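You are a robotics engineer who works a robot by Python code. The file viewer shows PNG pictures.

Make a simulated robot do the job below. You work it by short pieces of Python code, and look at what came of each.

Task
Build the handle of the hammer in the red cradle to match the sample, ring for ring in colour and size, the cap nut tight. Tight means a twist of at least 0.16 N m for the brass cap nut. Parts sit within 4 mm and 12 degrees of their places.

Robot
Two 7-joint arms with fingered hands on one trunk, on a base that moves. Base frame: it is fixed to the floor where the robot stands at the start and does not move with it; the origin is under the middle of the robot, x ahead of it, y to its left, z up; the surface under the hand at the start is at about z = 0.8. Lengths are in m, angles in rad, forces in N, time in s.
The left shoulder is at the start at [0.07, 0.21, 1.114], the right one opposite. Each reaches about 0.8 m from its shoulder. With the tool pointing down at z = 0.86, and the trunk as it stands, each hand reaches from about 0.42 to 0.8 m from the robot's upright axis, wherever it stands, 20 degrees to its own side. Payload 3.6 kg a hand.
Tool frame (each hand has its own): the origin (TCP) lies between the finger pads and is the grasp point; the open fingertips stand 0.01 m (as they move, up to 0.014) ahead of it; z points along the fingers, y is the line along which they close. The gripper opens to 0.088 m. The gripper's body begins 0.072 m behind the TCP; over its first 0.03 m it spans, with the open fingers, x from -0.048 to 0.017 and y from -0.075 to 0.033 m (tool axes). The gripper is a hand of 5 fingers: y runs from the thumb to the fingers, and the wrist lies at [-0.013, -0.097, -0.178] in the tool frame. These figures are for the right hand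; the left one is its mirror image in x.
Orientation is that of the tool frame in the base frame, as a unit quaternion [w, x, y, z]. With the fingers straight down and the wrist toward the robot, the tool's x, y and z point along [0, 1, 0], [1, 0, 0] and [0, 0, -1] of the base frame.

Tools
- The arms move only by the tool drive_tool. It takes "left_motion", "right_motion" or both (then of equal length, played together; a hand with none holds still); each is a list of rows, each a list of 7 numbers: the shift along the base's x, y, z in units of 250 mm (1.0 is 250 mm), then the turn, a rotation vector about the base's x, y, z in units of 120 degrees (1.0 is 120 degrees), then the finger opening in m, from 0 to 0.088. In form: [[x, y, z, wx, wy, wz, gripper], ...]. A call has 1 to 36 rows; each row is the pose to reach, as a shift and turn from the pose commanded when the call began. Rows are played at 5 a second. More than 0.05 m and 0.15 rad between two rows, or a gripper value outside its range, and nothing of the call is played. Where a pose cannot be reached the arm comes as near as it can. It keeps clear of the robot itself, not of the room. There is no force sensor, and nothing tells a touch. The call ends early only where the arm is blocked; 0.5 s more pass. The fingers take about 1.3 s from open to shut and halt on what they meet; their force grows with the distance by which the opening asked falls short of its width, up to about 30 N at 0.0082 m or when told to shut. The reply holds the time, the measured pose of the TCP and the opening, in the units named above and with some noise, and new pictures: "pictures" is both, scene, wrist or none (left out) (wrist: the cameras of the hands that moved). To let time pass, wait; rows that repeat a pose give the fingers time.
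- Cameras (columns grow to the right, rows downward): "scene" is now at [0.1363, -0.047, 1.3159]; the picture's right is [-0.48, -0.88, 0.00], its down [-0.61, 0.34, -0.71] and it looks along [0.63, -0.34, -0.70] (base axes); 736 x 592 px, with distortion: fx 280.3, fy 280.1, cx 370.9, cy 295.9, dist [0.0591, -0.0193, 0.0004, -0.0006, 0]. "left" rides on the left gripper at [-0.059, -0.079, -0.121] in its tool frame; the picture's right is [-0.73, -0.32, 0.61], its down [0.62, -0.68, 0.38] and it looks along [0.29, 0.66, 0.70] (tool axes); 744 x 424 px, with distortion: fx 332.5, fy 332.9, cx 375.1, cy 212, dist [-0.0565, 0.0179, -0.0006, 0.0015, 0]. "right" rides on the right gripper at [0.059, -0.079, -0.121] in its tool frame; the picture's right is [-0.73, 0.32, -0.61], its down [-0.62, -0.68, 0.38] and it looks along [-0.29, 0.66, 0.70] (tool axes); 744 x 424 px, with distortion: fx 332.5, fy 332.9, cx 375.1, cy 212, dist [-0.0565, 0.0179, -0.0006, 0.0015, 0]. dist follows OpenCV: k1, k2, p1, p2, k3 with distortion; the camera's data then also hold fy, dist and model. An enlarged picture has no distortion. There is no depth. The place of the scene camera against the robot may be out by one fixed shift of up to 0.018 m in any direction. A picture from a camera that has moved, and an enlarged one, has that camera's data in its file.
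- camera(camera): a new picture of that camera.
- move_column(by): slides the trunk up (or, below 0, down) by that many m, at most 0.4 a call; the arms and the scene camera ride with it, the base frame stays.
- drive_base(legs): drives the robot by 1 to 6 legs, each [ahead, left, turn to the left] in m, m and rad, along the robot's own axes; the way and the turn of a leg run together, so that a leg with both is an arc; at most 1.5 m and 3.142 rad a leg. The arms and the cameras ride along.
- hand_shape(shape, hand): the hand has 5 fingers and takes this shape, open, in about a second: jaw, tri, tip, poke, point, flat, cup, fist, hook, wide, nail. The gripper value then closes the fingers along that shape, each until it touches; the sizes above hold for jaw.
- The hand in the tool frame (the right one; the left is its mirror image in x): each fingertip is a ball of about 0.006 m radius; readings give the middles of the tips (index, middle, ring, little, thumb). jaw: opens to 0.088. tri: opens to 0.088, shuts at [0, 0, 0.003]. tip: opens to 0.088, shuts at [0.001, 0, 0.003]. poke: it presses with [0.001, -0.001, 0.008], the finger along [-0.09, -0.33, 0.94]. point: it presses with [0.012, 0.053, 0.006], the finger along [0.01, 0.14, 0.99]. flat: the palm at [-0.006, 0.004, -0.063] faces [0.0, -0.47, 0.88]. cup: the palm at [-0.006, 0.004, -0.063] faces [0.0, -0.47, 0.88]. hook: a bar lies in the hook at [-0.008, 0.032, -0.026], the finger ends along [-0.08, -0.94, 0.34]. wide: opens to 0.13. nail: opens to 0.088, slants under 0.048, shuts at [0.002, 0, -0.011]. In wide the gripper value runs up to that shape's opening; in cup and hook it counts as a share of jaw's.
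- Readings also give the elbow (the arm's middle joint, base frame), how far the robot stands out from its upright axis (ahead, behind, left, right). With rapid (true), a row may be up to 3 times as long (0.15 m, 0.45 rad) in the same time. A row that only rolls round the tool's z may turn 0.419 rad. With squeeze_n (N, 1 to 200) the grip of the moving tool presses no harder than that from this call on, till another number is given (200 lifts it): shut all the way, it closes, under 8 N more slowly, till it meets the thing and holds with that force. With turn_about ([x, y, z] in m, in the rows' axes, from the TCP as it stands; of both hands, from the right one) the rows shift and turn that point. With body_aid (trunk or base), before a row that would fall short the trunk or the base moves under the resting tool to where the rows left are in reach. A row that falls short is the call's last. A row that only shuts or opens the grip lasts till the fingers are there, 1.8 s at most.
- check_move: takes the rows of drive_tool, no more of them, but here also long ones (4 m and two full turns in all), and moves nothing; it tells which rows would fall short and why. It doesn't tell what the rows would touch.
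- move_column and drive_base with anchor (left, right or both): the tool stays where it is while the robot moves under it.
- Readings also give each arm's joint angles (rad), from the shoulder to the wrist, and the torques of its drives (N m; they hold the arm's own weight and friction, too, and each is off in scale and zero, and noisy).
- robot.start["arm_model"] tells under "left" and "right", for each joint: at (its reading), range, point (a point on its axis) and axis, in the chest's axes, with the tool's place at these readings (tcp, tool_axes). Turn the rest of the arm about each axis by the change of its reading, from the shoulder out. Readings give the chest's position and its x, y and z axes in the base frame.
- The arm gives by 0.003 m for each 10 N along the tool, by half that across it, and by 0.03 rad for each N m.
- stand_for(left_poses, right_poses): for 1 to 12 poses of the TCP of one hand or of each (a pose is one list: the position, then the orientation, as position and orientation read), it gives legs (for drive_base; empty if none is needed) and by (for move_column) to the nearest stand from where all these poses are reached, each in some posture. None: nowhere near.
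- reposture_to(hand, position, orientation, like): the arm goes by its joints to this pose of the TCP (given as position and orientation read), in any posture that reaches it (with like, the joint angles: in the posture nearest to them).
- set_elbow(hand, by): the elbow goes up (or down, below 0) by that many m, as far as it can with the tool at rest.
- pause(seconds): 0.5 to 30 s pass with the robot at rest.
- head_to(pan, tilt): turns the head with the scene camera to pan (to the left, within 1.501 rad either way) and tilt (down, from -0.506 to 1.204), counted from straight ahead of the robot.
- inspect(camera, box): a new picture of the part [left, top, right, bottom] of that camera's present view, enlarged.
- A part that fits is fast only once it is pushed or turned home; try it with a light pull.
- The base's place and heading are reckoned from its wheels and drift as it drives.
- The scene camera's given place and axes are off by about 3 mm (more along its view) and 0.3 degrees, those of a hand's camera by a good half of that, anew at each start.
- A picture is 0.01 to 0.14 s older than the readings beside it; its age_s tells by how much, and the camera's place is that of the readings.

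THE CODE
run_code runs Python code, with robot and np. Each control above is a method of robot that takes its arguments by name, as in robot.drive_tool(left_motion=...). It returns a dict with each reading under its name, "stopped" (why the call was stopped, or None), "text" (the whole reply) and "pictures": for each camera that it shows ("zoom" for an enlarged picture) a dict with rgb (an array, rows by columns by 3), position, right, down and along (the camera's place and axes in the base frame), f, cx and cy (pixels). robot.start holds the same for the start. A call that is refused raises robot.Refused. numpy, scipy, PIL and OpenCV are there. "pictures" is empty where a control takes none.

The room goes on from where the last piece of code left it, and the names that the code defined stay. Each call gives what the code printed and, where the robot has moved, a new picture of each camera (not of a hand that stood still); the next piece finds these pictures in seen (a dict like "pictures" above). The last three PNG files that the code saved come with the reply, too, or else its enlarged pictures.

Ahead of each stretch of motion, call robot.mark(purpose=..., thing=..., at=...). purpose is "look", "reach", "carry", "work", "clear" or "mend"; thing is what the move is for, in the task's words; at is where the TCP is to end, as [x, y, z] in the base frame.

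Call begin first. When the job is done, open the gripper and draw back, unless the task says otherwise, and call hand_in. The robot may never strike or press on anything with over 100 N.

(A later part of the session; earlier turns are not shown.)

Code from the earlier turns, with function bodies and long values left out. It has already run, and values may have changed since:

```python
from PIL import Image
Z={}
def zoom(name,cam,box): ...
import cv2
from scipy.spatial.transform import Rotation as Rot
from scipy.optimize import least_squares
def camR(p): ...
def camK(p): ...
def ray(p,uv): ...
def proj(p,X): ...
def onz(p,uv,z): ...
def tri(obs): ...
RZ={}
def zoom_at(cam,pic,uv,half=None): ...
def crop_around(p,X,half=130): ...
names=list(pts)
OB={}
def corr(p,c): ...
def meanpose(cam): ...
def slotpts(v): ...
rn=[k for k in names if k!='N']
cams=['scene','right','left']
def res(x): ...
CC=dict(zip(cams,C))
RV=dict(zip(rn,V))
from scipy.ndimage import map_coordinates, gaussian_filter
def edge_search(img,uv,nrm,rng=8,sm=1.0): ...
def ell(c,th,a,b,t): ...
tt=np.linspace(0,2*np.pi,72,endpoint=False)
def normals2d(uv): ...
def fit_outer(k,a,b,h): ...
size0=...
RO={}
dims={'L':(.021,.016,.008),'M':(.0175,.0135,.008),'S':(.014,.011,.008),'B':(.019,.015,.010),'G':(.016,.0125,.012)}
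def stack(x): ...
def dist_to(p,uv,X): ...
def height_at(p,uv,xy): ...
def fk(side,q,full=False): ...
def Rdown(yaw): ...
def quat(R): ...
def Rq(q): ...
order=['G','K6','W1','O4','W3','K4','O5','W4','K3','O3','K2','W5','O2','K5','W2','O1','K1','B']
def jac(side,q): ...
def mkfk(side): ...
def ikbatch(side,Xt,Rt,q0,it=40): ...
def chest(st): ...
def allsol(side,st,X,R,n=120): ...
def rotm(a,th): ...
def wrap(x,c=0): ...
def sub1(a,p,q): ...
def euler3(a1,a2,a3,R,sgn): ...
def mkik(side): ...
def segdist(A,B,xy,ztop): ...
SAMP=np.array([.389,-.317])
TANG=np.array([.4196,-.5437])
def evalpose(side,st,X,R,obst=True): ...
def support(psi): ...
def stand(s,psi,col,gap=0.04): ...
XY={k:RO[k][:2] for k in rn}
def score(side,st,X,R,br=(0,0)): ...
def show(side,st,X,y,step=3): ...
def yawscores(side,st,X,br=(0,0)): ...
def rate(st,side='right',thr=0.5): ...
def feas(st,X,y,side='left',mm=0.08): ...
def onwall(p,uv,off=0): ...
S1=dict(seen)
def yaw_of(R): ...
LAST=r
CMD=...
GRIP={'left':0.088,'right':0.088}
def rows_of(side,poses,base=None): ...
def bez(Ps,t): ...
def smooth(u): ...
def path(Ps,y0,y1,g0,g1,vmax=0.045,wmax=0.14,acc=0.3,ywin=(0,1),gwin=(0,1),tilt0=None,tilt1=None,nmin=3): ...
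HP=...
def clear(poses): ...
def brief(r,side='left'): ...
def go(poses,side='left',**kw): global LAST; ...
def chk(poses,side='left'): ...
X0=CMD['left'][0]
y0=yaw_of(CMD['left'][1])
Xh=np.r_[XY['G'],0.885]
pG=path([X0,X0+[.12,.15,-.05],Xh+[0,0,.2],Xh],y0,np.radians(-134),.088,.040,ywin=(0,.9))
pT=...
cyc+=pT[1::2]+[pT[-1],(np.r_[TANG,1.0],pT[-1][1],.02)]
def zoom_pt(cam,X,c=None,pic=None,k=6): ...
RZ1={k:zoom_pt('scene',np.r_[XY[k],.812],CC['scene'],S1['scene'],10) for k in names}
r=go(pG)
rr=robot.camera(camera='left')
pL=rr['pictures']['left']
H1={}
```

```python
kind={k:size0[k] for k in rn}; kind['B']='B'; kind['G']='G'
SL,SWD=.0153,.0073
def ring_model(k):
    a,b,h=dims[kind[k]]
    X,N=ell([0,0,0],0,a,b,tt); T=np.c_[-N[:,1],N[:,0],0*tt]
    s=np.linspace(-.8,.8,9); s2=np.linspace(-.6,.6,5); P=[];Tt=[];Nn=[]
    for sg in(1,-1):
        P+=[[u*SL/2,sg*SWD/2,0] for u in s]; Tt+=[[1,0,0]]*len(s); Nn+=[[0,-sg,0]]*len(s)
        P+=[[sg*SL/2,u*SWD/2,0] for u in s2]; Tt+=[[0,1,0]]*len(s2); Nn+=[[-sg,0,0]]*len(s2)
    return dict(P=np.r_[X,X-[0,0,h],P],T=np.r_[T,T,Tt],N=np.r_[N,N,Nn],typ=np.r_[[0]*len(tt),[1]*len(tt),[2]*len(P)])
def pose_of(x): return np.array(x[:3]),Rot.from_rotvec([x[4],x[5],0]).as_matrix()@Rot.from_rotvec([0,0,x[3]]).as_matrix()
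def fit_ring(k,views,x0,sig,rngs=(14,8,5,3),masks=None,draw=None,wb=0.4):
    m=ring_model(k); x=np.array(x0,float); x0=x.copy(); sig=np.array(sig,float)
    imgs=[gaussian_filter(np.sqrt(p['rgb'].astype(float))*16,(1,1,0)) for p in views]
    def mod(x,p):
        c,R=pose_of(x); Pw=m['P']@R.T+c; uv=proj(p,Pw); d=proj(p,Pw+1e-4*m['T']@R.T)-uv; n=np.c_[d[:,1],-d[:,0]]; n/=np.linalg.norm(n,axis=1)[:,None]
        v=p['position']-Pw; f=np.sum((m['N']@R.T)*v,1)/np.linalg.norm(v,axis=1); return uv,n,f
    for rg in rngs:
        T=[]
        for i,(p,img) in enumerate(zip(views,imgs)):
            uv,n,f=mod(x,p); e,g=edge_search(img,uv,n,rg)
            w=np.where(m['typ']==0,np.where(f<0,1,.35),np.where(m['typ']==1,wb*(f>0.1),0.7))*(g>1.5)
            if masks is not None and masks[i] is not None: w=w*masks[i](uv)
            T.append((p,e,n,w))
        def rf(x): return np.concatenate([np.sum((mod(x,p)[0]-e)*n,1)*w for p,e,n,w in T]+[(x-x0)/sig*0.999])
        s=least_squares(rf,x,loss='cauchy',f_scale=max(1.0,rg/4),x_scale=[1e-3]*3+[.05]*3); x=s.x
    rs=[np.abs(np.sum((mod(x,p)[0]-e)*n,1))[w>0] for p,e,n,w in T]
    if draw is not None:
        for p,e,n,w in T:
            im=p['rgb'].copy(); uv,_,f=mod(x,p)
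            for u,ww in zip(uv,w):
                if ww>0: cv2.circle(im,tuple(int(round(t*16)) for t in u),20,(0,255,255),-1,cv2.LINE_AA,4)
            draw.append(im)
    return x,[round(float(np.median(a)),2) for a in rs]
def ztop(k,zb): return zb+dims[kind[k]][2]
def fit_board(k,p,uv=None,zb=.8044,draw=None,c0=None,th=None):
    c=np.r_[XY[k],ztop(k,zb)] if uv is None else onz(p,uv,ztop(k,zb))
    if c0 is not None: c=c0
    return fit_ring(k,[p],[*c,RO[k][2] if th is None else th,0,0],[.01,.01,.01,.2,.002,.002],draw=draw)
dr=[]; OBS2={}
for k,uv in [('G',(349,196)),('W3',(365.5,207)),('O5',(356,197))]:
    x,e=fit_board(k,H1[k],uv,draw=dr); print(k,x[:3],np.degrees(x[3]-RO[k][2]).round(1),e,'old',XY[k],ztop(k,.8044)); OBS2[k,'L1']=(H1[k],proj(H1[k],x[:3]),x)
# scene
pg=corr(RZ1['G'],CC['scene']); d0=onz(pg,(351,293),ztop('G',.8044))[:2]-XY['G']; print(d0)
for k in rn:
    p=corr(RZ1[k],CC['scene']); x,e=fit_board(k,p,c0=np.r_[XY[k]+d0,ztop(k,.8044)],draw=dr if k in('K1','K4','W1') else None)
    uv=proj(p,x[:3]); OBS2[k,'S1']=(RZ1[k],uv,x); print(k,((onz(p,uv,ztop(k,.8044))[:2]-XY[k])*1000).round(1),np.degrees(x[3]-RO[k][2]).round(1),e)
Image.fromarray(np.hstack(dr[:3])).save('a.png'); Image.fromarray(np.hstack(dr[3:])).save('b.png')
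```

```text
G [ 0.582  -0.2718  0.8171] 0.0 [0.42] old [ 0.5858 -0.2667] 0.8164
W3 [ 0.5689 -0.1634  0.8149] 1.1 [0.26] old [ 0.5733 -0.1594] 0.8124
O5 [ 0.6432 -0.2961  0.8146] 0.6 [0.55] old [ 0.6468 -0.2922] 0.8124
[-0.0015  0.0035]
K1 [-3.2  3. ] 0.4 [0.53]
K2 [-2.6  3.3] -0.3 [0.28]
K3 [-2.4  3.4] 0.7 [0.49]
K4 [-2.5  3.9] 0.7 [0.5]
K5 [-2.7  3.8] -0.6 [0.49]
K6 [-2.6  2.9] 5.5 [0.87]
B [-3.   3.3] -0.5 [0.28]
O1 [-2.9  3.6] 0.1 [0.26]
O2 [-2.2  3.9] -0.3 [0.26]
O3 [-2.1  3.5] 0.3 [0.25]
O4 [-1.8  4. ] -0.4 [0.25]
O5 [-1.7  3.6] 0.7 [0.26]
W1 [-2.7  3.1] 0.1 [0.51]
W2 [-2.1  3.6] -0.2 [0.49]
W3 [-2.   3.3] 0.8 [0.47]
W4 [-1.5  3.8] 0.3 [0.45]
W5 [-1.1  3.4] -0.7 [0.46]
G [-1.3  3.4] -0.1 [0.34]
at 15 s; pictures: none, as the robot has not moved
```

```python
def corrc(p,m,shift=np.zeros(3)):
    # mount error m: translation and rotation in the camera's own axes
    R=camR(p); q=dict(p); q['position']=p['position']+R.T@m[:3]+shift
    R2=Rot.from_rotvec(m[3:6]).as_matrix().T@R; q['right'],q['down'],q['along']=R2; return q
def tang_pts(v):
    x,y,th,zs,zf=v[:5]; u=np.array([np.cos(th),np.sin(th),0]); n=np.array([-u[1],u[0],0]); c=np.array([x,y,0]); d={}
    for nm,su,sn in[('lb',1,-1),('lf',1,1),('rf',-1,1),('rb',-1,-1)]:   # l: +y side, f: toward the robot
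        d['s'+nm]=c+su*u*.007+sn*n*.003+[0,0,zs]; d['f'+nm]=c+su*u*.007+sn*n*.003+[0,0,zf]
    d['top']=c+[0,0,zs+v[5]]; return d
TO=[(Z['t_top'],'scene',0,{'slb':(305,182),'slf':(328,197),'srf':(397,182),'top':(388,91)}),
    (Z['t_bot'],'scene',0,{'flb':(388,173),'flf':(408,193),'frf':(468,175)}),
    (Z['S_tip'],'scene',1,{'slb':(326,240),'slf':(344,263),'srf':(424,245),'top':(391,164)}),
    (Z['S_foot'],'scene',1,{'flb':(351,216),'flf':(363,235),'frf':(432,218)}),
    (Z['L_tang'],'left',1,{'srb':(183,216),'srf':(209,229),'slf':(189,307),'frf':(471,232),'flf':(459,292)})]
def bundle(mode,extra=[]):
    nr=len(rn); hd=-0.869
    def unpack(x): return x[:4*nr].reshape(nr,4),x[4*nr:4*nr+18].reshape(3,6),x[4*nr+18:4*nr+21],x[4*nr+21:4*nr+24],x[4*nr+24:4*nr+30],x[4*nr+30:4*nr+33]
    def world(X,ep,D):
        if ep==1: return X
        c=np.array([0,-.19,0]); return (X-c)@Rot.from_rotvec([0,0,D[2]]).as_matrix().T+c+[D[0],D[1],0]
    def camx(p,cam,ep,M,sh):
        s=np.zeros(3)
        if cam=='scene':
            s=sh if (ep==0 or mode=='world') else Rot.from_rotvec([0,0,hd]).as_matrix()@sh
        return corrc(p,M[cams.index(cam)],s)
    def rf(x,parts=False):
        V,M,sh,D,TG,ex=unpack(x); o={}
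        o['old']=np.concatenate([(proj(camx(RZ[k,cam],cam,0,M,sh),world(slotpts([*V[rn.index(k)][:3],V[rn.index(k)][3]+0,ex[0],ex[1]]),0,D))-ob).ravel()/1.5 for (k,cam),ob in OB.items()])
        for tag in sorted(set(t for _,t in OBS2)):
            cam='scene' if tag[0]=='S' else 'left'
            o[tag]=np.concatenate([(proj(camx(p,cam,1,M,sh),V[rn.index(k)][:3])-uv)/(1.0 if cam=='scene' else 3.0) for (k,t),(p,uv,xx) in OBS2.items() if t==tag])
        tp=tang_pts(TG)
        o['tang']=np.concatenate([(proj(camx(p,cam,ep,M,sh),world(tp[n],ep,D))-uv)/2.5 for p,cam,ep,d in TO for n,uv in d.items()])
        o['pri']=np.r_[M[0]/([.002,.002,.004]+[.004]*3),M[1]/([.0011,.0011,.002]+[.002]*3),M[2]/([.0011,.0011,.002]+[.002]*3),sh/.01,D/[.01,.01,.02]]
        o['lev']=np.array([(V[i,2]-ztop(k,ex[2]))/.0002 for i,k in enumerate(rn)])
        return o if parts else np.concatenate(list(o.values()))
    x0=np.r_[np.array([RV[k][:4] for k in rn]).ravel(),np.zeros(18),0,-.008,-.013,0,0,0,*TANG,np.radians(82.1),1.017,.8753,.0164,.0153,.0073,.8044]
    s=least_squares(rf,x0,x_scale=1e-3); V,M,sh,D,TG,ex=unpack(s.x)
    print(mode,'cost',round(s.cost,1),{k:round(float(np.sqrt(np.mean(v**2))),2) for k,v in rf(s.x,True).items()})
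    print(M,'shift',sh,'drift',D,'tang',TG,np.degrees(TG[2]),'ex',ex,'G',V[rn.index('G')])
    return V,M,sh,D,TG,ex
BW=bundle('world'); BR=bundle('robot')
```

```text
world cost 97.8 {'old': 0.59, 'L1': 0.46, 'S1': 0.81, 'tang': 0.61, 'pri': 0.84, 'lev': 0.3}
[[ 0.0003 -0.      0.0028  0.0057  0.0017 -0.0048]
 [-0.0012 -0.0003 -0.0006 -0.0024 -0.0011 -0.0028]
 [ 0.0007 -0.0007 -0.0038  0.0023 -0.0001 -0.0001]] shift [-0.0003 -0.009  -0.0113] drift [ 0.0009  0.0012 -0.003 ] tang [ 0.419  -0.5403  1.4543  1.0212  0.8812  0.0164] 83.32251647244176 ex [0.0152 0.0071 0.8114] G [ 0.582  -0.2666  0.8234  2.394 ]
robot cost 105.4 {'old': 0.59, 'L1': 0.3, 'S1': 0.8, 'tang': 0.64, 'pri': 1.15, 'lev': 0.29}
[[ 0.0073 -0.0013  0.0064  0.0056  0.0016 -0.0051]
 [-0.0014 -0.0009 -0.     -0.0021 -0.0012 -0.003 ]
 [ 0.0007 -0.0009 -0.0033  0.0019 -0.0005 -0.0003]] shift [ 0.001  -0.0011 -0.01  ] drift [ 0.0016  0.0018 -0.003 ] tang [ 0.4193 -0.5405  1.4571  1.021   0.881   0.0163] 83.48701771836723 ex [0.0152 0.0071 0.8116] G [ 0.5818 -0.2668  0.8236  2.3943]
at 15 s; pictures: none, as the robot has not moved
```

```python
def tips_world(r,side='left'):
    return np.array(r[side+'_fingertips'])@Rq(r[side+'_orientation']).T+np.array(r[side+'_position'])
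def draw_ball(im,p,c,rad=.006,col=(0,255,255)):
    v=c-p['position']; v/=np.linalg.norm(v); a=np.cross(v,[0,0,1.]); a/=np.linalg.norm(a); b=np.cross(v,a)
    t=np.linspace(0,2*np.pi,40)
    for u in proj(p,c+rad*(np.outer(np.cos(t),a)+np.outer(np.sin(t),b))): cv2.circle(im,tuple(int(round(x*16)) for x in u),18,col,-1,cv2.LINE_AA,4)
Rt=Rq(LAST['left_orientation']); print('cam in tool',Rt.T@(pL['position']-np.array(LAST['left_position'])),(camR(pL)@Rt).round(4))
tw=tips_world(LAST); ims=[]
for uv in [(362,230),(402,330)]:
    p=zoom_at('left',pL,uv); im=(255*(p['rgb']/255.)**0.7).astype(np.uint8)
    for i in (0,1,4):
        draw_ball(im,p,tw[i]); draw_ball(im,corrc(p,BW[1][2]),tw[i],col=(255,0,0))
    ims.append(im)
Image.fromarray(np.vstack(ims)).resize((1116,1269)).save('a.png')
p=zoom_pt('scene',tw[0],CC['scene'],None,12); im=p['rgb'].copy()
for i in (0,1,4): draw_ball(im,corrc(p,BW[1][0],BW[2]),tw[i])
Image.fromarray(im).save('b.png')
```

```text
cam in tool [-0.0584 -0.0788 -0.1205] [[-0.7253 -0.3225  0.6082]
 [ 0.6235 -0.6823  0.3818]
 [ 0.2918  0.6562  0.6959]]
at 15 s; pictures: a.png, b.png
```

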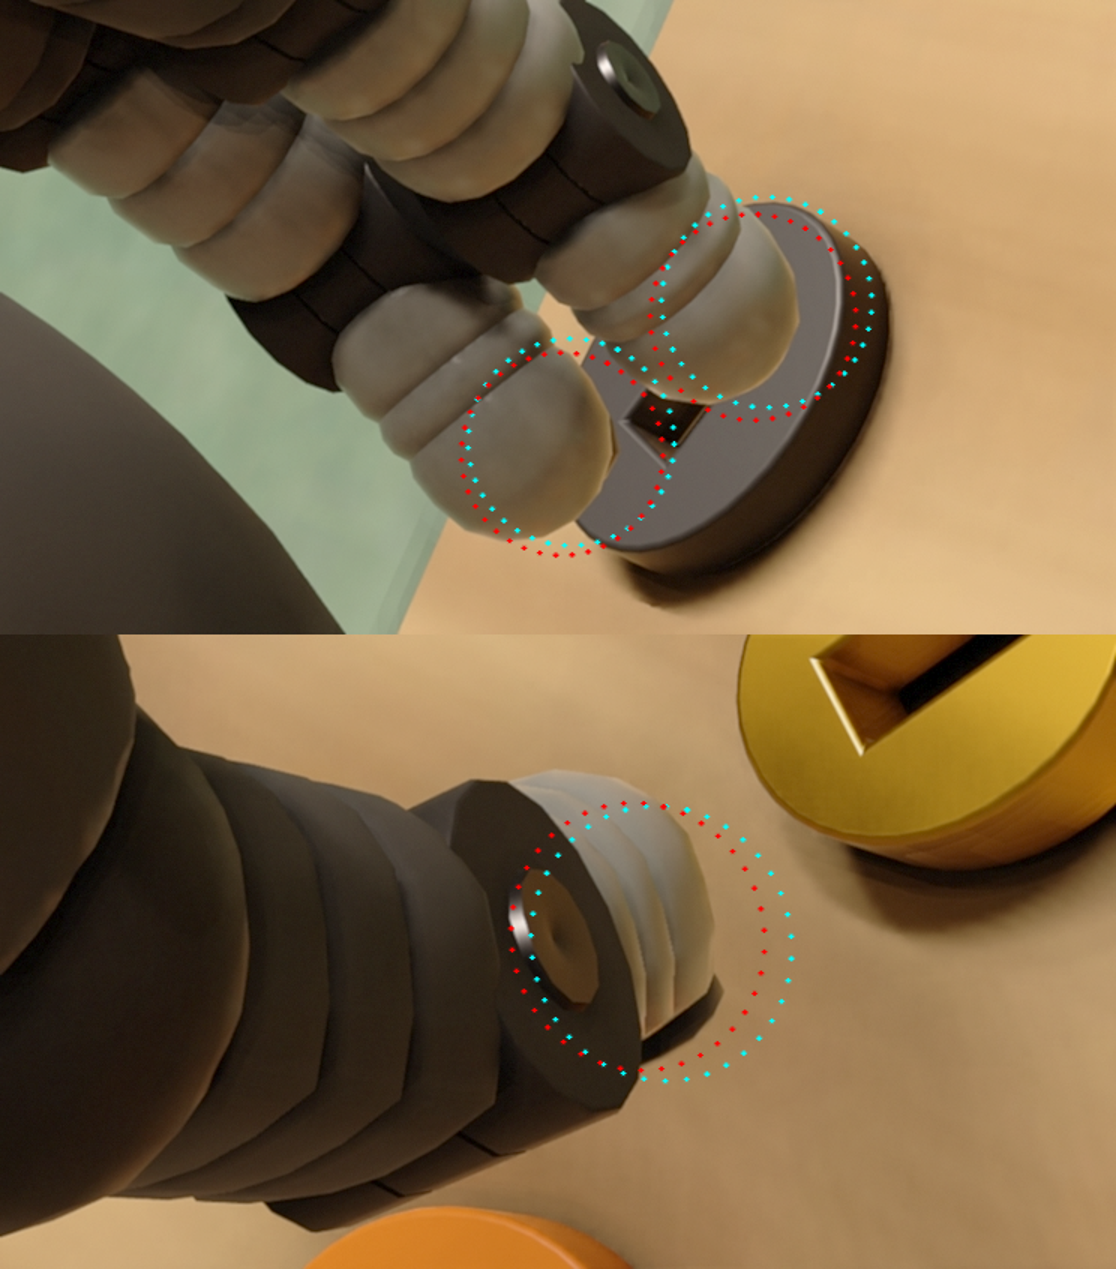

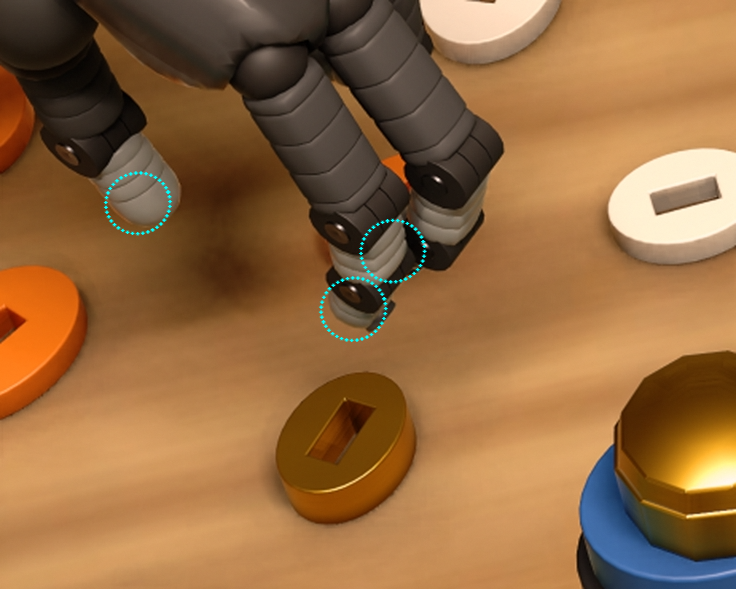

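```python
OFF=np.array(LAST['left_position'])-CMD['left'][0]
CMD['left'][0]=np.array(LAST['left_position'])
X0=CMD['left'][0]; X1=np.array([0.582,-0.269,0.843])
r=go(path([X0,np.r_[X1[:2],.87],X1],np.radians(-134),np.radians(-133.5),.04,.04,vmax=.02))
def snap(k,cam='left',X=None,zf=4):
    pic=robot.camera(camera=cam)['pictures'][cam]
    return zoom_pt(cam,X,None,pic,zf),pic
p,pic=snap('G',X=[.582,-.2718,.8171])
dr=[]; x,e=fit_ring('G',[p],[.582,-.2718,.8171,RO['G'][2],0,0],[.01,.01,.01,.2,.002,.002],rngs=(25,14,8,5,3),draw=dr); print(x,e)
OBS2['G','L2']=(p,proj(p,x[:3]),x)
print(tri([(OBS2['G',t][0],OBS2['G',t][1]) for t in('L1','L2')]))
Image.fromarray(dr[0]).save('a.png')
```

```text
t 16.7 stop None pos [0.5816, -0.2701, 0.8406] err mm [-0.4 -1.1 -2.4] rot err [ 0.0022  0.0056 -0.0033] yaw -133.7 gap 0.0402
   q [1.386, 1.239, -1.997, 1.342, 2.44, -0.99, -1.817] elbow [0.4945, -0.0251, 1.1823] chest [-0.0024, -0.197, 1.2156]
[ 0.5806 -0.2843  0.805   2.8528  0.     -0.0001] [0.44]
(array([ 0.5838, -0.2586,  0.8412]), array([0.0002, 0.0002]))
at 17 s; pictures: scene, left, a.png
```

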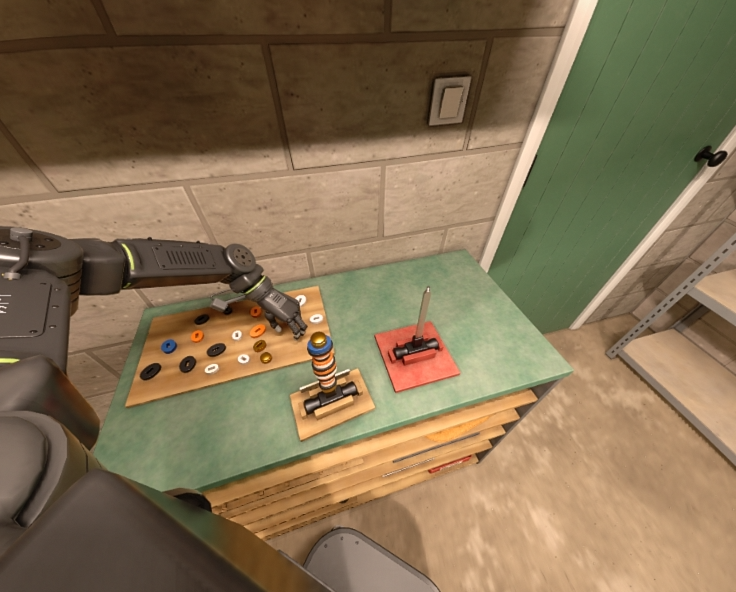

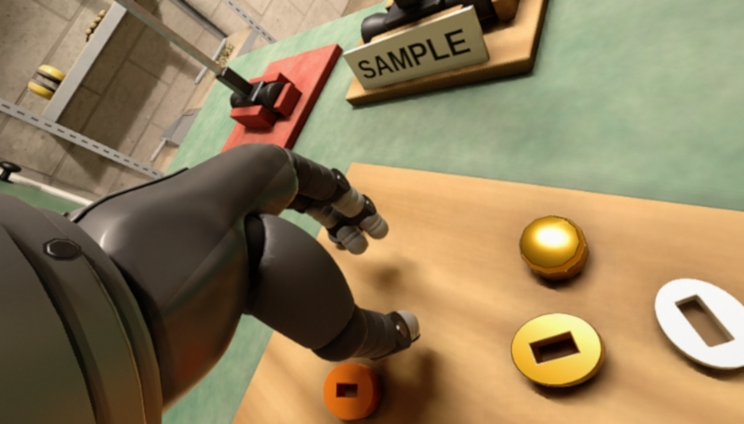

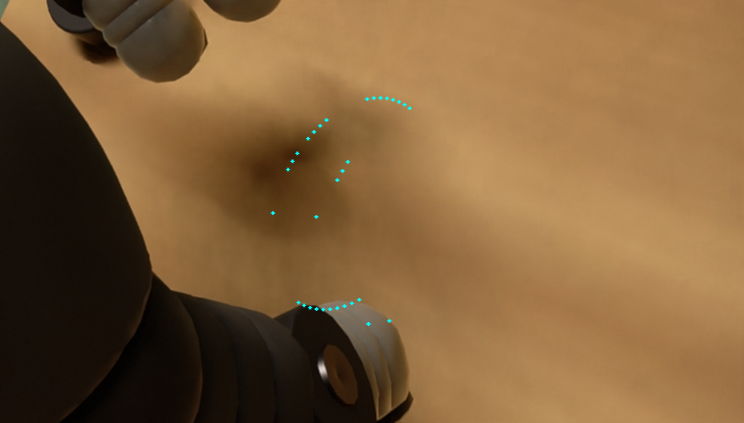

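```python
del OBS2['G','L2']
a=zoom('b2','scene',[125,275,345,410]); Image.fromarray(a['rgb']).save('b.png')
pic=robot.camera(camera='left')['pictures']['left']
H2={'G':zoom_at('left',pic,(558,350),(93,53)),'N':zoom_at('left',pic,(553,245),(93,53)),'O5':zoom_at('left',pic,(350,392),(62,35.5)),'W3':zoom_at('left',pic,(700,325),(93,53))}
Image.fromarray(np.vstack([np.hstack([H2['G']['rgb'],H2['W3']['rgb']]),np.hstack([H2['O5']['rgb'],H2['N']['rgb']])])).save('a.png')
print(onz(pic,[(556,346),(346,390)],0.8171), proj(pic,np.r_[XY['K6']+[-.004,-.004],.8146]))
print(LAST['text'])
```

```text
[[ 0.5893 -0.2017  0.8171]
 [ 0.6416 -0.2922  0.8171]] [342.699  218.5778]
time_s: 16.7
left_position: [0.5816, -0.2701, 0.8406]
left_orientation: [0.0, 0.928, -0.372, -0.003]
left_finger_gap: 0.0402
left_shape: tri
left_fingertips: [[-0.0073, 0.0255, 0.0041], [0.0071, 0.0258, 0.0029], [0.0214, -0.0064, -0.0462], [0.0305, -0.0068, -0.0517], [-0.0001, -0.0275, 0.0023]]
left_joint angles: [1.386, 1.239, -1.997, 1.342, 2.44, -0.99, -1.817]
left_joint torques: [10.9, 1.22, 5.98, 0.4, 0.8, -0.05, -0.32]
left_elbow: [0.4945, -0.0251, 1.1823]
right_position: [0.0358, -0.771, 1.162]
right_orientation: [0.0, 0.94, 0.341, 0.0]
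right_finger_gap: 0.0876
right_shape: jaw
right_fingertips: [[0.0051, 0.0485, 0.0023], [-0.0089, 0.0504, 0.003], [-0.023, 0.0499, -0.0006], [-0.0363, 0.049, -0.0156], [-0.0002, -0.0498, 0.0004]]
right_joint angles: [-0.038, 2.072, 0.171, 2.082, 1.67, -0.895, 0.695]
right_joint torques: [6.31, 9.58, 4.67, -2.65, -0.2, 0.44, -0.07]
right_elbow: [-0.3012, -0.5822, 1.3677]
left joints allow a turn about the tool's z of: [1.222, -0.873]
trunk travel left (down, up): [-0.75, 0.19]
robot x, y, heading: [-0.0052, -0.192, -0.869]
stands out: [0.531, 0.267, 0.566, 0.554]
chest position: [-0.0024, -0.197, 1.2156]
chest axes: [[0.6413, -0.7673, -0.002], [0.7673, 0.6413, -0.0003], [0.0015, -0.0013, 1.0]]
head pan, tilt: [0.45, 0.801]
at 17 s; pictures: b.png, a.png
```

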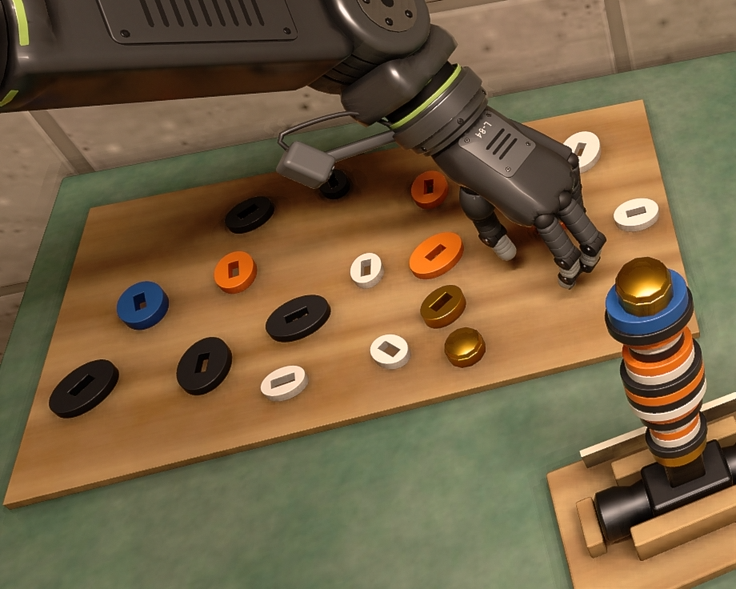

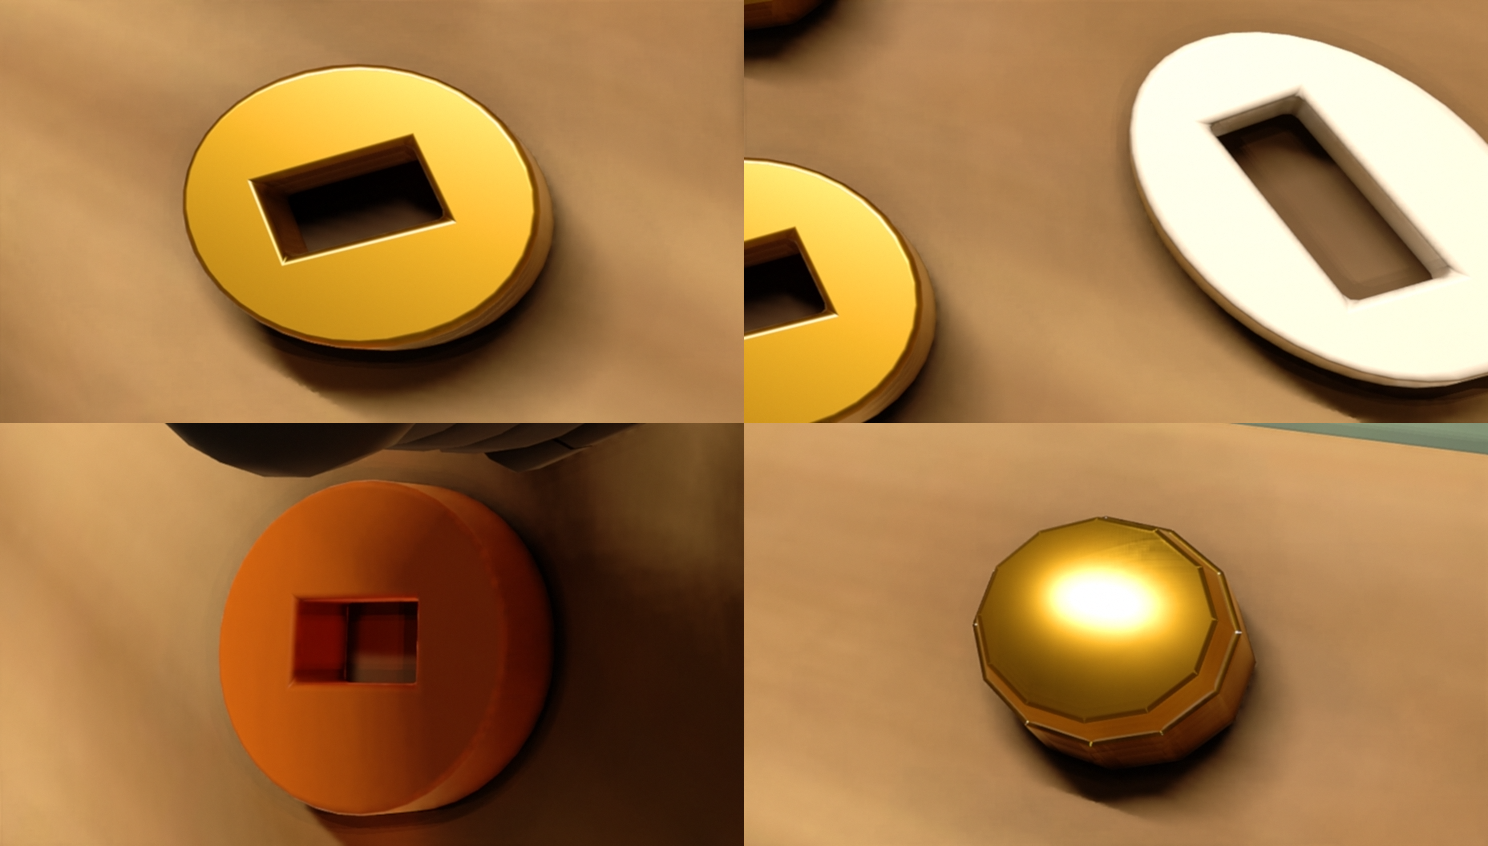

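```python
dr=[]
for k,uv,th in [('G',(352,199),np.radians(123)),('W3',(590,196),None),('O5',(355,218),None)]:
    x,e=fit_board(k,H2[k],uv,zb=.807,draw=dr,th=th); print(k,x[:3],np.degrees(x[3]).round(1),e)
    if k!='G':
        OBS2[k,'L2']=(H2[k],proj(H2[k],x[:3]),x); print('   tri',tri([(OBS2[k,t][0],OBS2[k,t][1]) for t in('L1','L2')]))
    else: xG=x
Image.fromarray(np.hstack(dr)).save('a.png')
# nut: 12-gon rim corners
N1=np.array([(1104,481),(1187,497),(1243,549),(1264,622),(1239,691),(1174,739),(1092,751),(1014,725),(962,670),(949,604),(971,540)])-[744,423]
N2=np.array([(1104,518),(1173,530),(1221,573),(1240,632),(1220,693),(1163,735),(1091,744),(1026,722),(984,677),(975,624),(995,566)])-[744,423]
Q=np.array([tri([(H1['N'],a),(H2['N'],b)])[0] for a,b in zip(N1,N2)]); print(Q.mean(0),Q[:,2].std())
def circfit(Q):
    s=least_squares(lambda c:np.linalg.norm(Q[:,:2]-c[:2],axis=1)-c[2],[*Q[:,:2].mean(0),.012]); return s.x
for z in (.817,.819,.821,.823): print(z,circfit(onz(H1['N'],N1,z)),circfit(onz(H2['N'],N2,z)))
BW=bundle('world')
```

```text
G [ 0.5904 -0.2028  0.8161] 124.6 [0.59]
W3 [ 0.5682 -0.1624  0.8133] -142.9 [0.26]
   tri (array([ 0.5716, -0.1638,  0.833 ]), array([0., 0.]))
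O5 [ 0.6431 -0.2956  0.8125] -67.4 [0.9]
   tri (array([ 0.6463, -0.3042,  0.8022]), array([0.0003, 0.0003]))
[ 0.5493 -0.2122  0.8104] 0.007066074185581488
0.817 [ 0.55   -0.2118  0.0129] [ 0.5499 -0.2104  0.0129]
0.819 [ 0.5505 -0.2113  0.0128] [ 0.5505 -0.2098  0.0127]
0.821 [ 0.551  -0.2108  0.0127] [ 0.5511 -0.2093  0.0125]
0.823 [ 0.5515 -0.2104  0.0125] [ 0.5517 -0.2088  0.0123]
world cost 120.2 {'old': 0.59, 'L1': 1.81, 'L2': 2.45, 'S1': 0.79, 'tang': 0.66, 'pri': 0.83, 'lev': 0.29}
[[ 0.0003 -0.0004  0.0041  0.0049  0.0014 -0.0055]
 [-0.0011 -0.0001 -0.0002 -0.0024 -0.0018 -0.0034]
 [ 0.0004 -0.0009 -0.0033  0.001   0.001  -0.0002]] shift [-0.0014 -0.0087 -0.0106] drift [ 0.0012  0.001  -0.0032] tang [ 0.4188 -0.5402  1.457   1.0211  0.881   0.0163] 83.47934690932482 ex [0.0152 0.0071 0.8107] G [ 0.5818 -0.2665  0.8228  2.3947]
at 17 s; pictures: none, as the robot has not moved
```

```python
LAY={k:np.r_[XY[k]+np.array([-.0040,-.0022]),RO[k][2]] for k in rn}
LAY['G']=np.array([.5904,-.2022,xG[3]]); LAY['N']=np.array([.5507,-.2098,0])
dims['N']=(.0128,.0128,.016); kind['N']='N'
ZB=.807
def halfwidth(k,yaw):
    a,b,h=dims[kind[k]]; d=yaw-LAY[k][2]; return np.hypot(a*np.cos(d),b*np.sin(d))
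def room(k,yaw,op,present,off=(0,0)):
    R=Rdown(yaw); w=op/2+.006; c=np.r_[LAY[k][:2],ZB+.010]+R@[off[0],off[1],0]
    B=[[-.0073,w,.004,.0065],[.0071,w,.003,.0065],[0,-w-.001,.0023,.007],[-.0073,w+.005,-.009,.0085],[.0071,w+.005,-.009,.0085],[0,-w-.006,-.010,.009]]
    best=(9,'')
    for o in present:
        if o==k: continue
        a,b,h=dims[kind[o]]; E,_=ell([*LAY[o][:2],0],LAY[o][2],a,b,tt)
        for bb in B:
            p=c+R@bb[:3]; d=np.linalg.norm(E[:,:2]-p[:2],axis=1).min()
            if np.linalg.norm(p[:2]-LAY[o][:2])<b: d=0
            d=np.hypot(d,max(p[2]-ZB-h,0))-bb[3]
            if d<best[0]: best=(round(d*1000,1),o)
    return best
for y in range(-150,41,10):
    yy=np.radians(y); op=2*halfwidth('G',yy)+.008
    print(y,'off minor',round((y-np.degrees(LAY['G'][2])+180)%180-90),round(op,4),room('G',yy,op,names),'place',round(y+83.2-np.degrees(LAY['G'][2])))
pres=list(names)
for k in order:
    yy=LAY[k][2]-np.pi/2; op=2*halfwidth(k,yy)+.012
    print(k,room(k,yy,op,pres),room(k,yy+np.pi,op,pres)); pres.remove(k)
```

```text
-150 off minor -5 0.0331 (np.float64(-2.5), 'N') place -191
-140 off minor 5 0.0331 (np.float64(-1.5), 'N') place -181
-130 off minor 15 0.0336 (np.float64(-2.0), 'N') place -171
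-120 off minor 25 0.0344 (np.float64(41.9), 'N') place -161
-110 off minor 35 0.0355 (np.float64(39.6), 'N') place -151
-100 off minor 45 0.0368 (np.float64(36.9), 'N') place -141
-90 off minor 55 0.0379 (np.float64(33.7), 'N') place -131
-80 off minor 65 0.0389 (np.float64(30.0), 'N') place -121
-70 off minor 75 0.0396 (np.float64(25.7), 'N') place -111
-60 off minor 85 0.04 (np.float64(21.0), 'N') place -101
-50 off minor -85 0.0399 (np.float64(15.9), 'N') place -91
-40 off minor -75 0.0396 (np.float64(10.6), 'N') place -81
-30 off minor -65 0.0388 (np.float64(5.2), 'N') place -71
-20 off minor -55 0.0378 (np.float64(0.2), 'N') place -61
-10 off minor -45 0.0367 (np.float64(-0.8), 'N') place -51
0 off minor -35 0.0355 (np.float64(-3.0), 'N') place -41
10 off minor -25 0.0344 (np.float64(-3.5), 'N') place -31
20 off minor -15 0.0335 (np.float64(-2.4), 'N') place -21
30 off minor -5 0.0331 (np.float64(-3.6), 'N') place -11
40 off minor 5 0.0331 (np.float64(-0.0), 'N') place -1
G (np.float64(-2.8), 'N') (np.float64(-3.9), 'N')
K6 (np.float64(138.0), 'N') (np.float64(81.5), 'N')
W1 (np.float64(106.8), 'N') (np.float64(95.2), 'N')
O4 (np.float64(163.6), 'N') (np.float64(181.0), 'N')
W3 (np.float64(22.0), 'N') (np.float64(49.9), 'N')
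K4 (np.float64(244.0), 'N') (np.float64(181.8), 'N')
O5 (np.float64(119.8), 'N') (np.float64(93.3), 'N')
W4 (np.float64(179.3), 'N') (np.float64(172.3), 'N')
K3 (np.float64(133.2), 'N') (np.float64(85.7), 'N')
O3 (np.float64(100.8), 'N') (np.float64(42.3), 'N')
K2 (np.float64(122.1), 'N') (np.float64(189.3), 'N')
W5 (np.float64(155.0), 'N') (np.float64(125.4), 'N')
O2 (np.float64(137.4), 'N') (np.float64(148.1), 'N')
K5 (np.float64(187.7), 'N') (np.float64(196.3), 'N')
W2 (np.float64(76.7), 'N') (np.float64(110.1), 'N')
O1 (np.float64(156.6), 'N') (np.float64(201.9), 'N')
K1 (np.float64(202.9), 'N') (np.float64(260.3), 'N')
B (np.float64(199.9), 'N') (np.float64(249.4), 'N')
at 17 s; pictures: none, as the robot has not moved
```

```python
def room(k,yaw,op,present,off=(0,0)):
    R=Rdown(yaw); w=op/2+.006; c=np.r_[LAY[k][:2],ZB+.010]+R@[off[0],off[1],0]
    B=[[-.0073,w,.004,.0065],[.0071,w,.003,.0065],[0,-w-.001,.0023,.007],[-.0073,w+.005,-.009,.0085],[.0071,w+.005,-.009,.0085],[0,-w-.006,-.010,.009]]
    best=(9,'')
    for o in present:
        if o==k: continue
        a,b,h=dims[kind[o]]; E,_=ell([*LAY[o][:2],0],LAY[o][2],a,b,tt)
        for bb in B:
            p=c+R@bb[:3]; d=np.linalg.norm(E[:,:2]-p[:2],axis=1).min()
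            if np.linalg.norm(p[:2]-LAY[o][:2])<b: d=0
            d=np.hypot(d,max(p[2]-ZB-h,0))-bb[3]
            if d<best[0]: best=(d,o)
    return float(round(best[0]*1000,1)),best[1]
for y in range(-150,41,10):
    yy=np.radians(y); op=2*halfwidth('G',yy)+.008
    print(y,'off minor',round((y-np.degrees(LAY['G'][2])+180)%180-90),round(op,4),room('G',yy,op,names),'place',round(y+83.2-np.degrees(LAY['G'][2])))
pres=list(names)
for k in order:
    yy=LAY[k][2]-np.pi/2; op=2*halfwidth(k,yy)+.012
    print(k,room(k,yy,op,pres),room(k,yy+np.pi,op,pres)); pres.remove(k)
```

```text
-150 off minor -5 0.0331 (-5.5, 'N') place -191
-140 off minor 5 0.0331 (-5.0, 'N') place -181
-130 off minor 15 0.0336 (-2.0, 'N') place -171
-120 off minor 25 0.0344 (2.5, 'N') place -161
-110 off minor 35 0.0355 (7.6, 'N') place -151
-100 off minor 45 0.0368 (11.5, 'W3') place -141
-90 off minor 55 0.0379 (7.4, 'W3') place -131
-80 off minor 65 0.0389 (3.9, 'W3') place -121
-70 off minor 75 0.0396 (1.5, 'W3') place -111
-60 off minor 85 0.04 (0.7, 'W3') place -101
-50 off minor -85 0.0399 (1.8, 'W3') place -91
-40 off minor -75 0.0396 (4.5, 'W3') place -81
-30 off minor -65 0.0388 (3.4, 'O3') place -71
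-20 off minor -55 0.0378 (0.2, 'N') place -61
-10 off minor -45 0.0367 (-3.7, 'N') place -51
0 off minor -35 0.0355 (-5.0, 'N') place -41
10 off minor -25 0.0344 (-5.0, 'N') place -31
20 off minor -15 0.0335 (-5.0, 'N') place -21
30 off minor -5 0.0331 (-3.6, 'N') place -11
40 off minor 5 0.0331 (-0.0, 'N') place -1
G (-2.8, 'N') (-5.5, 'N')
K6 (40.2, 'W5') (47.1, 'W5')
W1 (5.6, 'K3') (4.9, 'K3')
O4 (15.3, 'W4') (15.1, 'W4')
W3 (22.0, 'N') (15.1, 'N')
K4 (10.2, 'O1') (15.9, 'O1')
O5 (18.5, 'W5') (23.7, 'W4')
W4 (45.6, 'W5') (40.2, 'W5')
K3 (23.2, 'O1') (19.7, 'O1')
O3 (19.7, 'W2') (13.5, 'W2')
K2 (18.8, 'K1') (18.0, 'K1')
W5 (119.2, 'N') (125.4, 'N')
O2 (29.5, 'K5') (31.1, 'K5')
K5 (47.3, 'O1') (50.1, 'O1')
W2 (47.6, 'O1') (48.6, 'O1')
O1 (10.1, 'B') (9.6, 'B')
K1 (34.6, 'B') (41.4, 'B')
B (199.9, 'N') (195.8, 'N')
at 17 s; pictures: none, as the robot has not moved
```

```python
def cur(side='left'): return CMD[side][0].copy(), yaw_of(CMD[side][1])
robot.mark(purpose='reach',thing='brass ring',at=[*map(float,LAY['G'][:2]),0.817])
X0,y0=cur(); X1=np.r_[LAY['G'][:2],0.845]
pp=path([X0,X0+[0,.01,.025],X1+[0,-.005,.025],X1],y0,np.radians(-38),.04,.048)
print(len(pp),chk(pp+[(X1-[0,0,.03],pp[-1][1],.048)]))
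r=go(pp); print(r['left_fingertips'])
pic=robot.camera(camera='left')['pictures']['left']
H3={k:zoom_pt('left',np.r_[LAY[k][:2],ztop(k,ZB)],None,pic,4) for k in ['G','O3','W2','O2','K3']}
Image.fromarray(np.vstack([np.hstack([H3['G']['rgb'],H3['O3']['rgb']]),np.hstack([H3['W2']['rgb'],H3['O2']['rgb']])])).save('a.png')
```

```text
16 every row is in reach
t 20.3 stop None pos [0.5909, -0.2038, 0.8441] err mm [ 0.5 -1.6 -0.9] rot err [-0.0018  0.0036 -0.0053] yaw -38.3 gap 0.0471
   q [1.436, 1.653, -2.121, 1.998, 0.487, -0.546, 1.237] elbow [0.4375, 0.0864, 1.1972] chest [-0.0028, -0.1968, 1.2128]
[[-0.0067, 0.0307, 0.0036], [0.0072, 0.0303, 0.0034], [0.0214, -0.0064, -0.0462], [0.0305, -0.0068, -0.0517], [0.0013, -0.0294, 0.0021]]
at 20 s; pictures: scene, left, a.png
```

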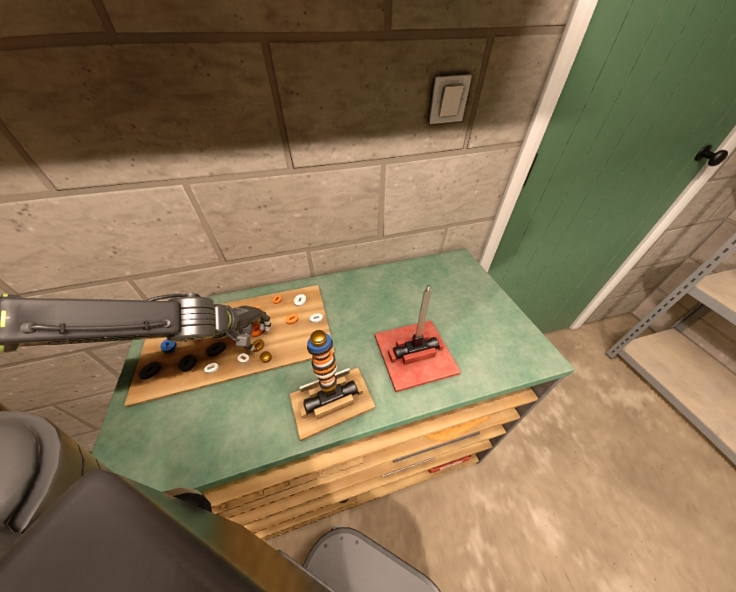

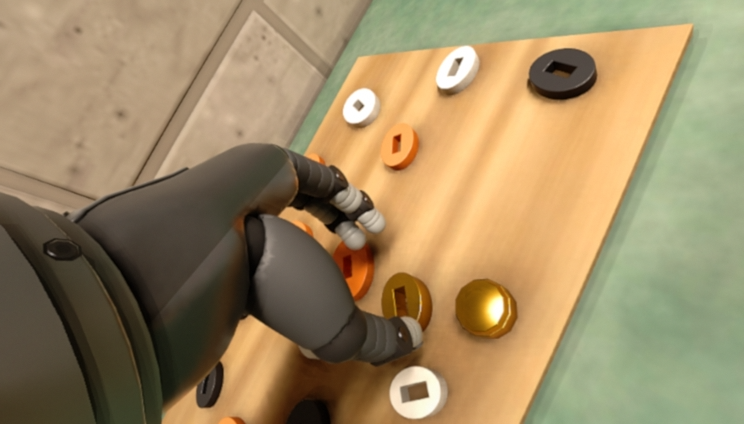

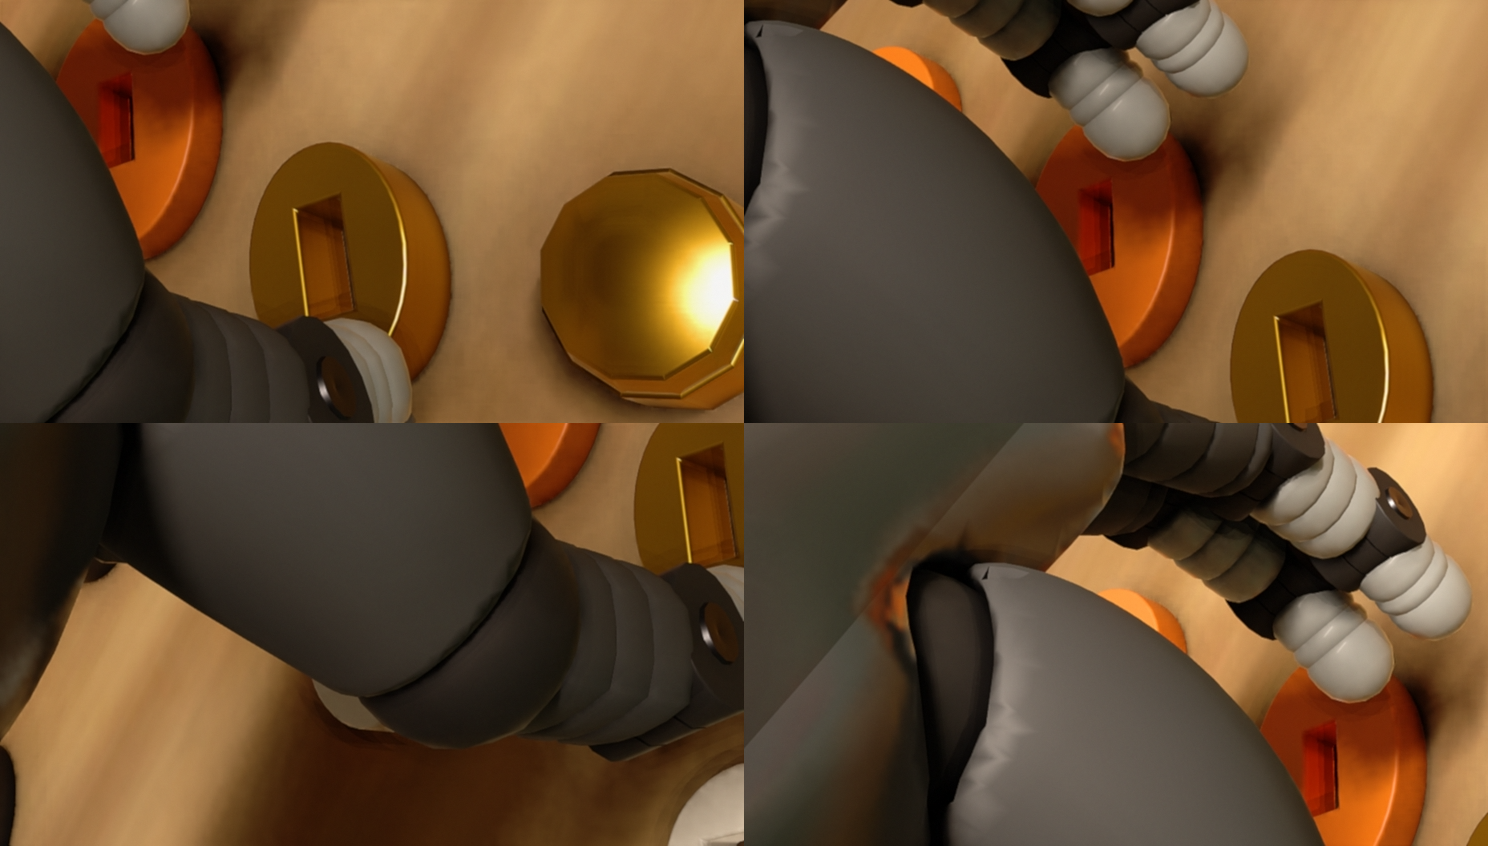

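```python
dr=[]
for k,uv in [('G',(407,300)),('W3',(414,390)),('K6',(560,69)),('W5',(455,66)),('W4',(359,105)),('O5',(397,144))]:
    p=zoom_at('left',pic,uv,(74,42)); H3[k]=p
    c=onz(pic,uv if k!='G' else (400,300),ztop(k,ZB))
    x,e=fit_ring(k,[p],[*c,LAY[k][2],0,0],[.01,.01,.01,.2,.002,.002],rngs=(20,14,8,5,3),draw=dr); print(k,x[:3],np.degrees(x[3]-LAY[k][2]).round(1),e,LAY[k][:2])
    if k!='G': OBS2[k,'L3']=(p,proj(p,x[:3]),x)
    else: xG3=x; print(tri([(p,proj(p,x[:3])),(H2['G'],proj(H2['G'],xG[:3]))]))
Image.fromarray(np.vstack([np.hstack(dr[i:i+2]) for i in(0,2,4)])).save('a.png')
BW=bundle('world')
V,M,sh,D,TG,ex=BW
print(tri([(corrc(H3['G'],M[2]),proj(H3['G'],xG3[:3])),(corrc(H2['G'],M[2]),proj(H2['G'],xG[:3]))]))
```

```text
G [ 0.5953 -0.1939  0.8177] -1.4 [0.45] [ 0.5904 -0.2022]
(array([ 0.5897, -0.1973,  0.8277]), array([0.0032, 0.0032]))
W3 [ 0.5725 -0.1576  0.814 ] 1.0 [0.79] [ 0.5693 -0.1616]
K6 [ 0.5531 -0.3375  0.8143] 0.5 [0.26] [ 0.5488 -0.3406]
W5 [ 0.6222 -0.3505  0.8148] 0.3 [0.65] [ 0.618  -0.3544]
W4 [ 0.7069 -0.3268  0.8145] 0.0 [0.56] [ 0.7029 -0.3311]
O5 [ 0.6471 -0.2905  0.8141] 0.6 [0.29] [ 0.6428 -0.2944]
world cost 129.0 {'old': 0.59, 'L1': 2.02, 'L2': 2.33, 'L3': 0.72, 'S1': 0.84, 'tang': 0.63, 'pri': 1.02, 'lev': 0.33}
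[[-0.0013 -0.0012  0.0102  0.0043  0.0005 -0.0054]
 [-0.0012 -0.0001 -0.0001 -0.002  -0.0023 -0.0031]
 [ 0.001  -0.0017 -0.0038 -0.0004 -0.0004  0.0012]] shift [-0.0063 -0.0084 -0.0067] drift [ 0.0013  0.0006 -0.0032] tang [ 0.419  -0.54    1.4554  1.0208  0.8806  0.0164] 83.39002727614971 ex [0.0152 0.0071 0.8111] G [ 0.5814 -0.2659  0.8232  2.3949]
(array([ 0.5893, -0.1967,  0.8257]), array([0.0016, 0.0016]))
at 20 s; pictures: a.png
```

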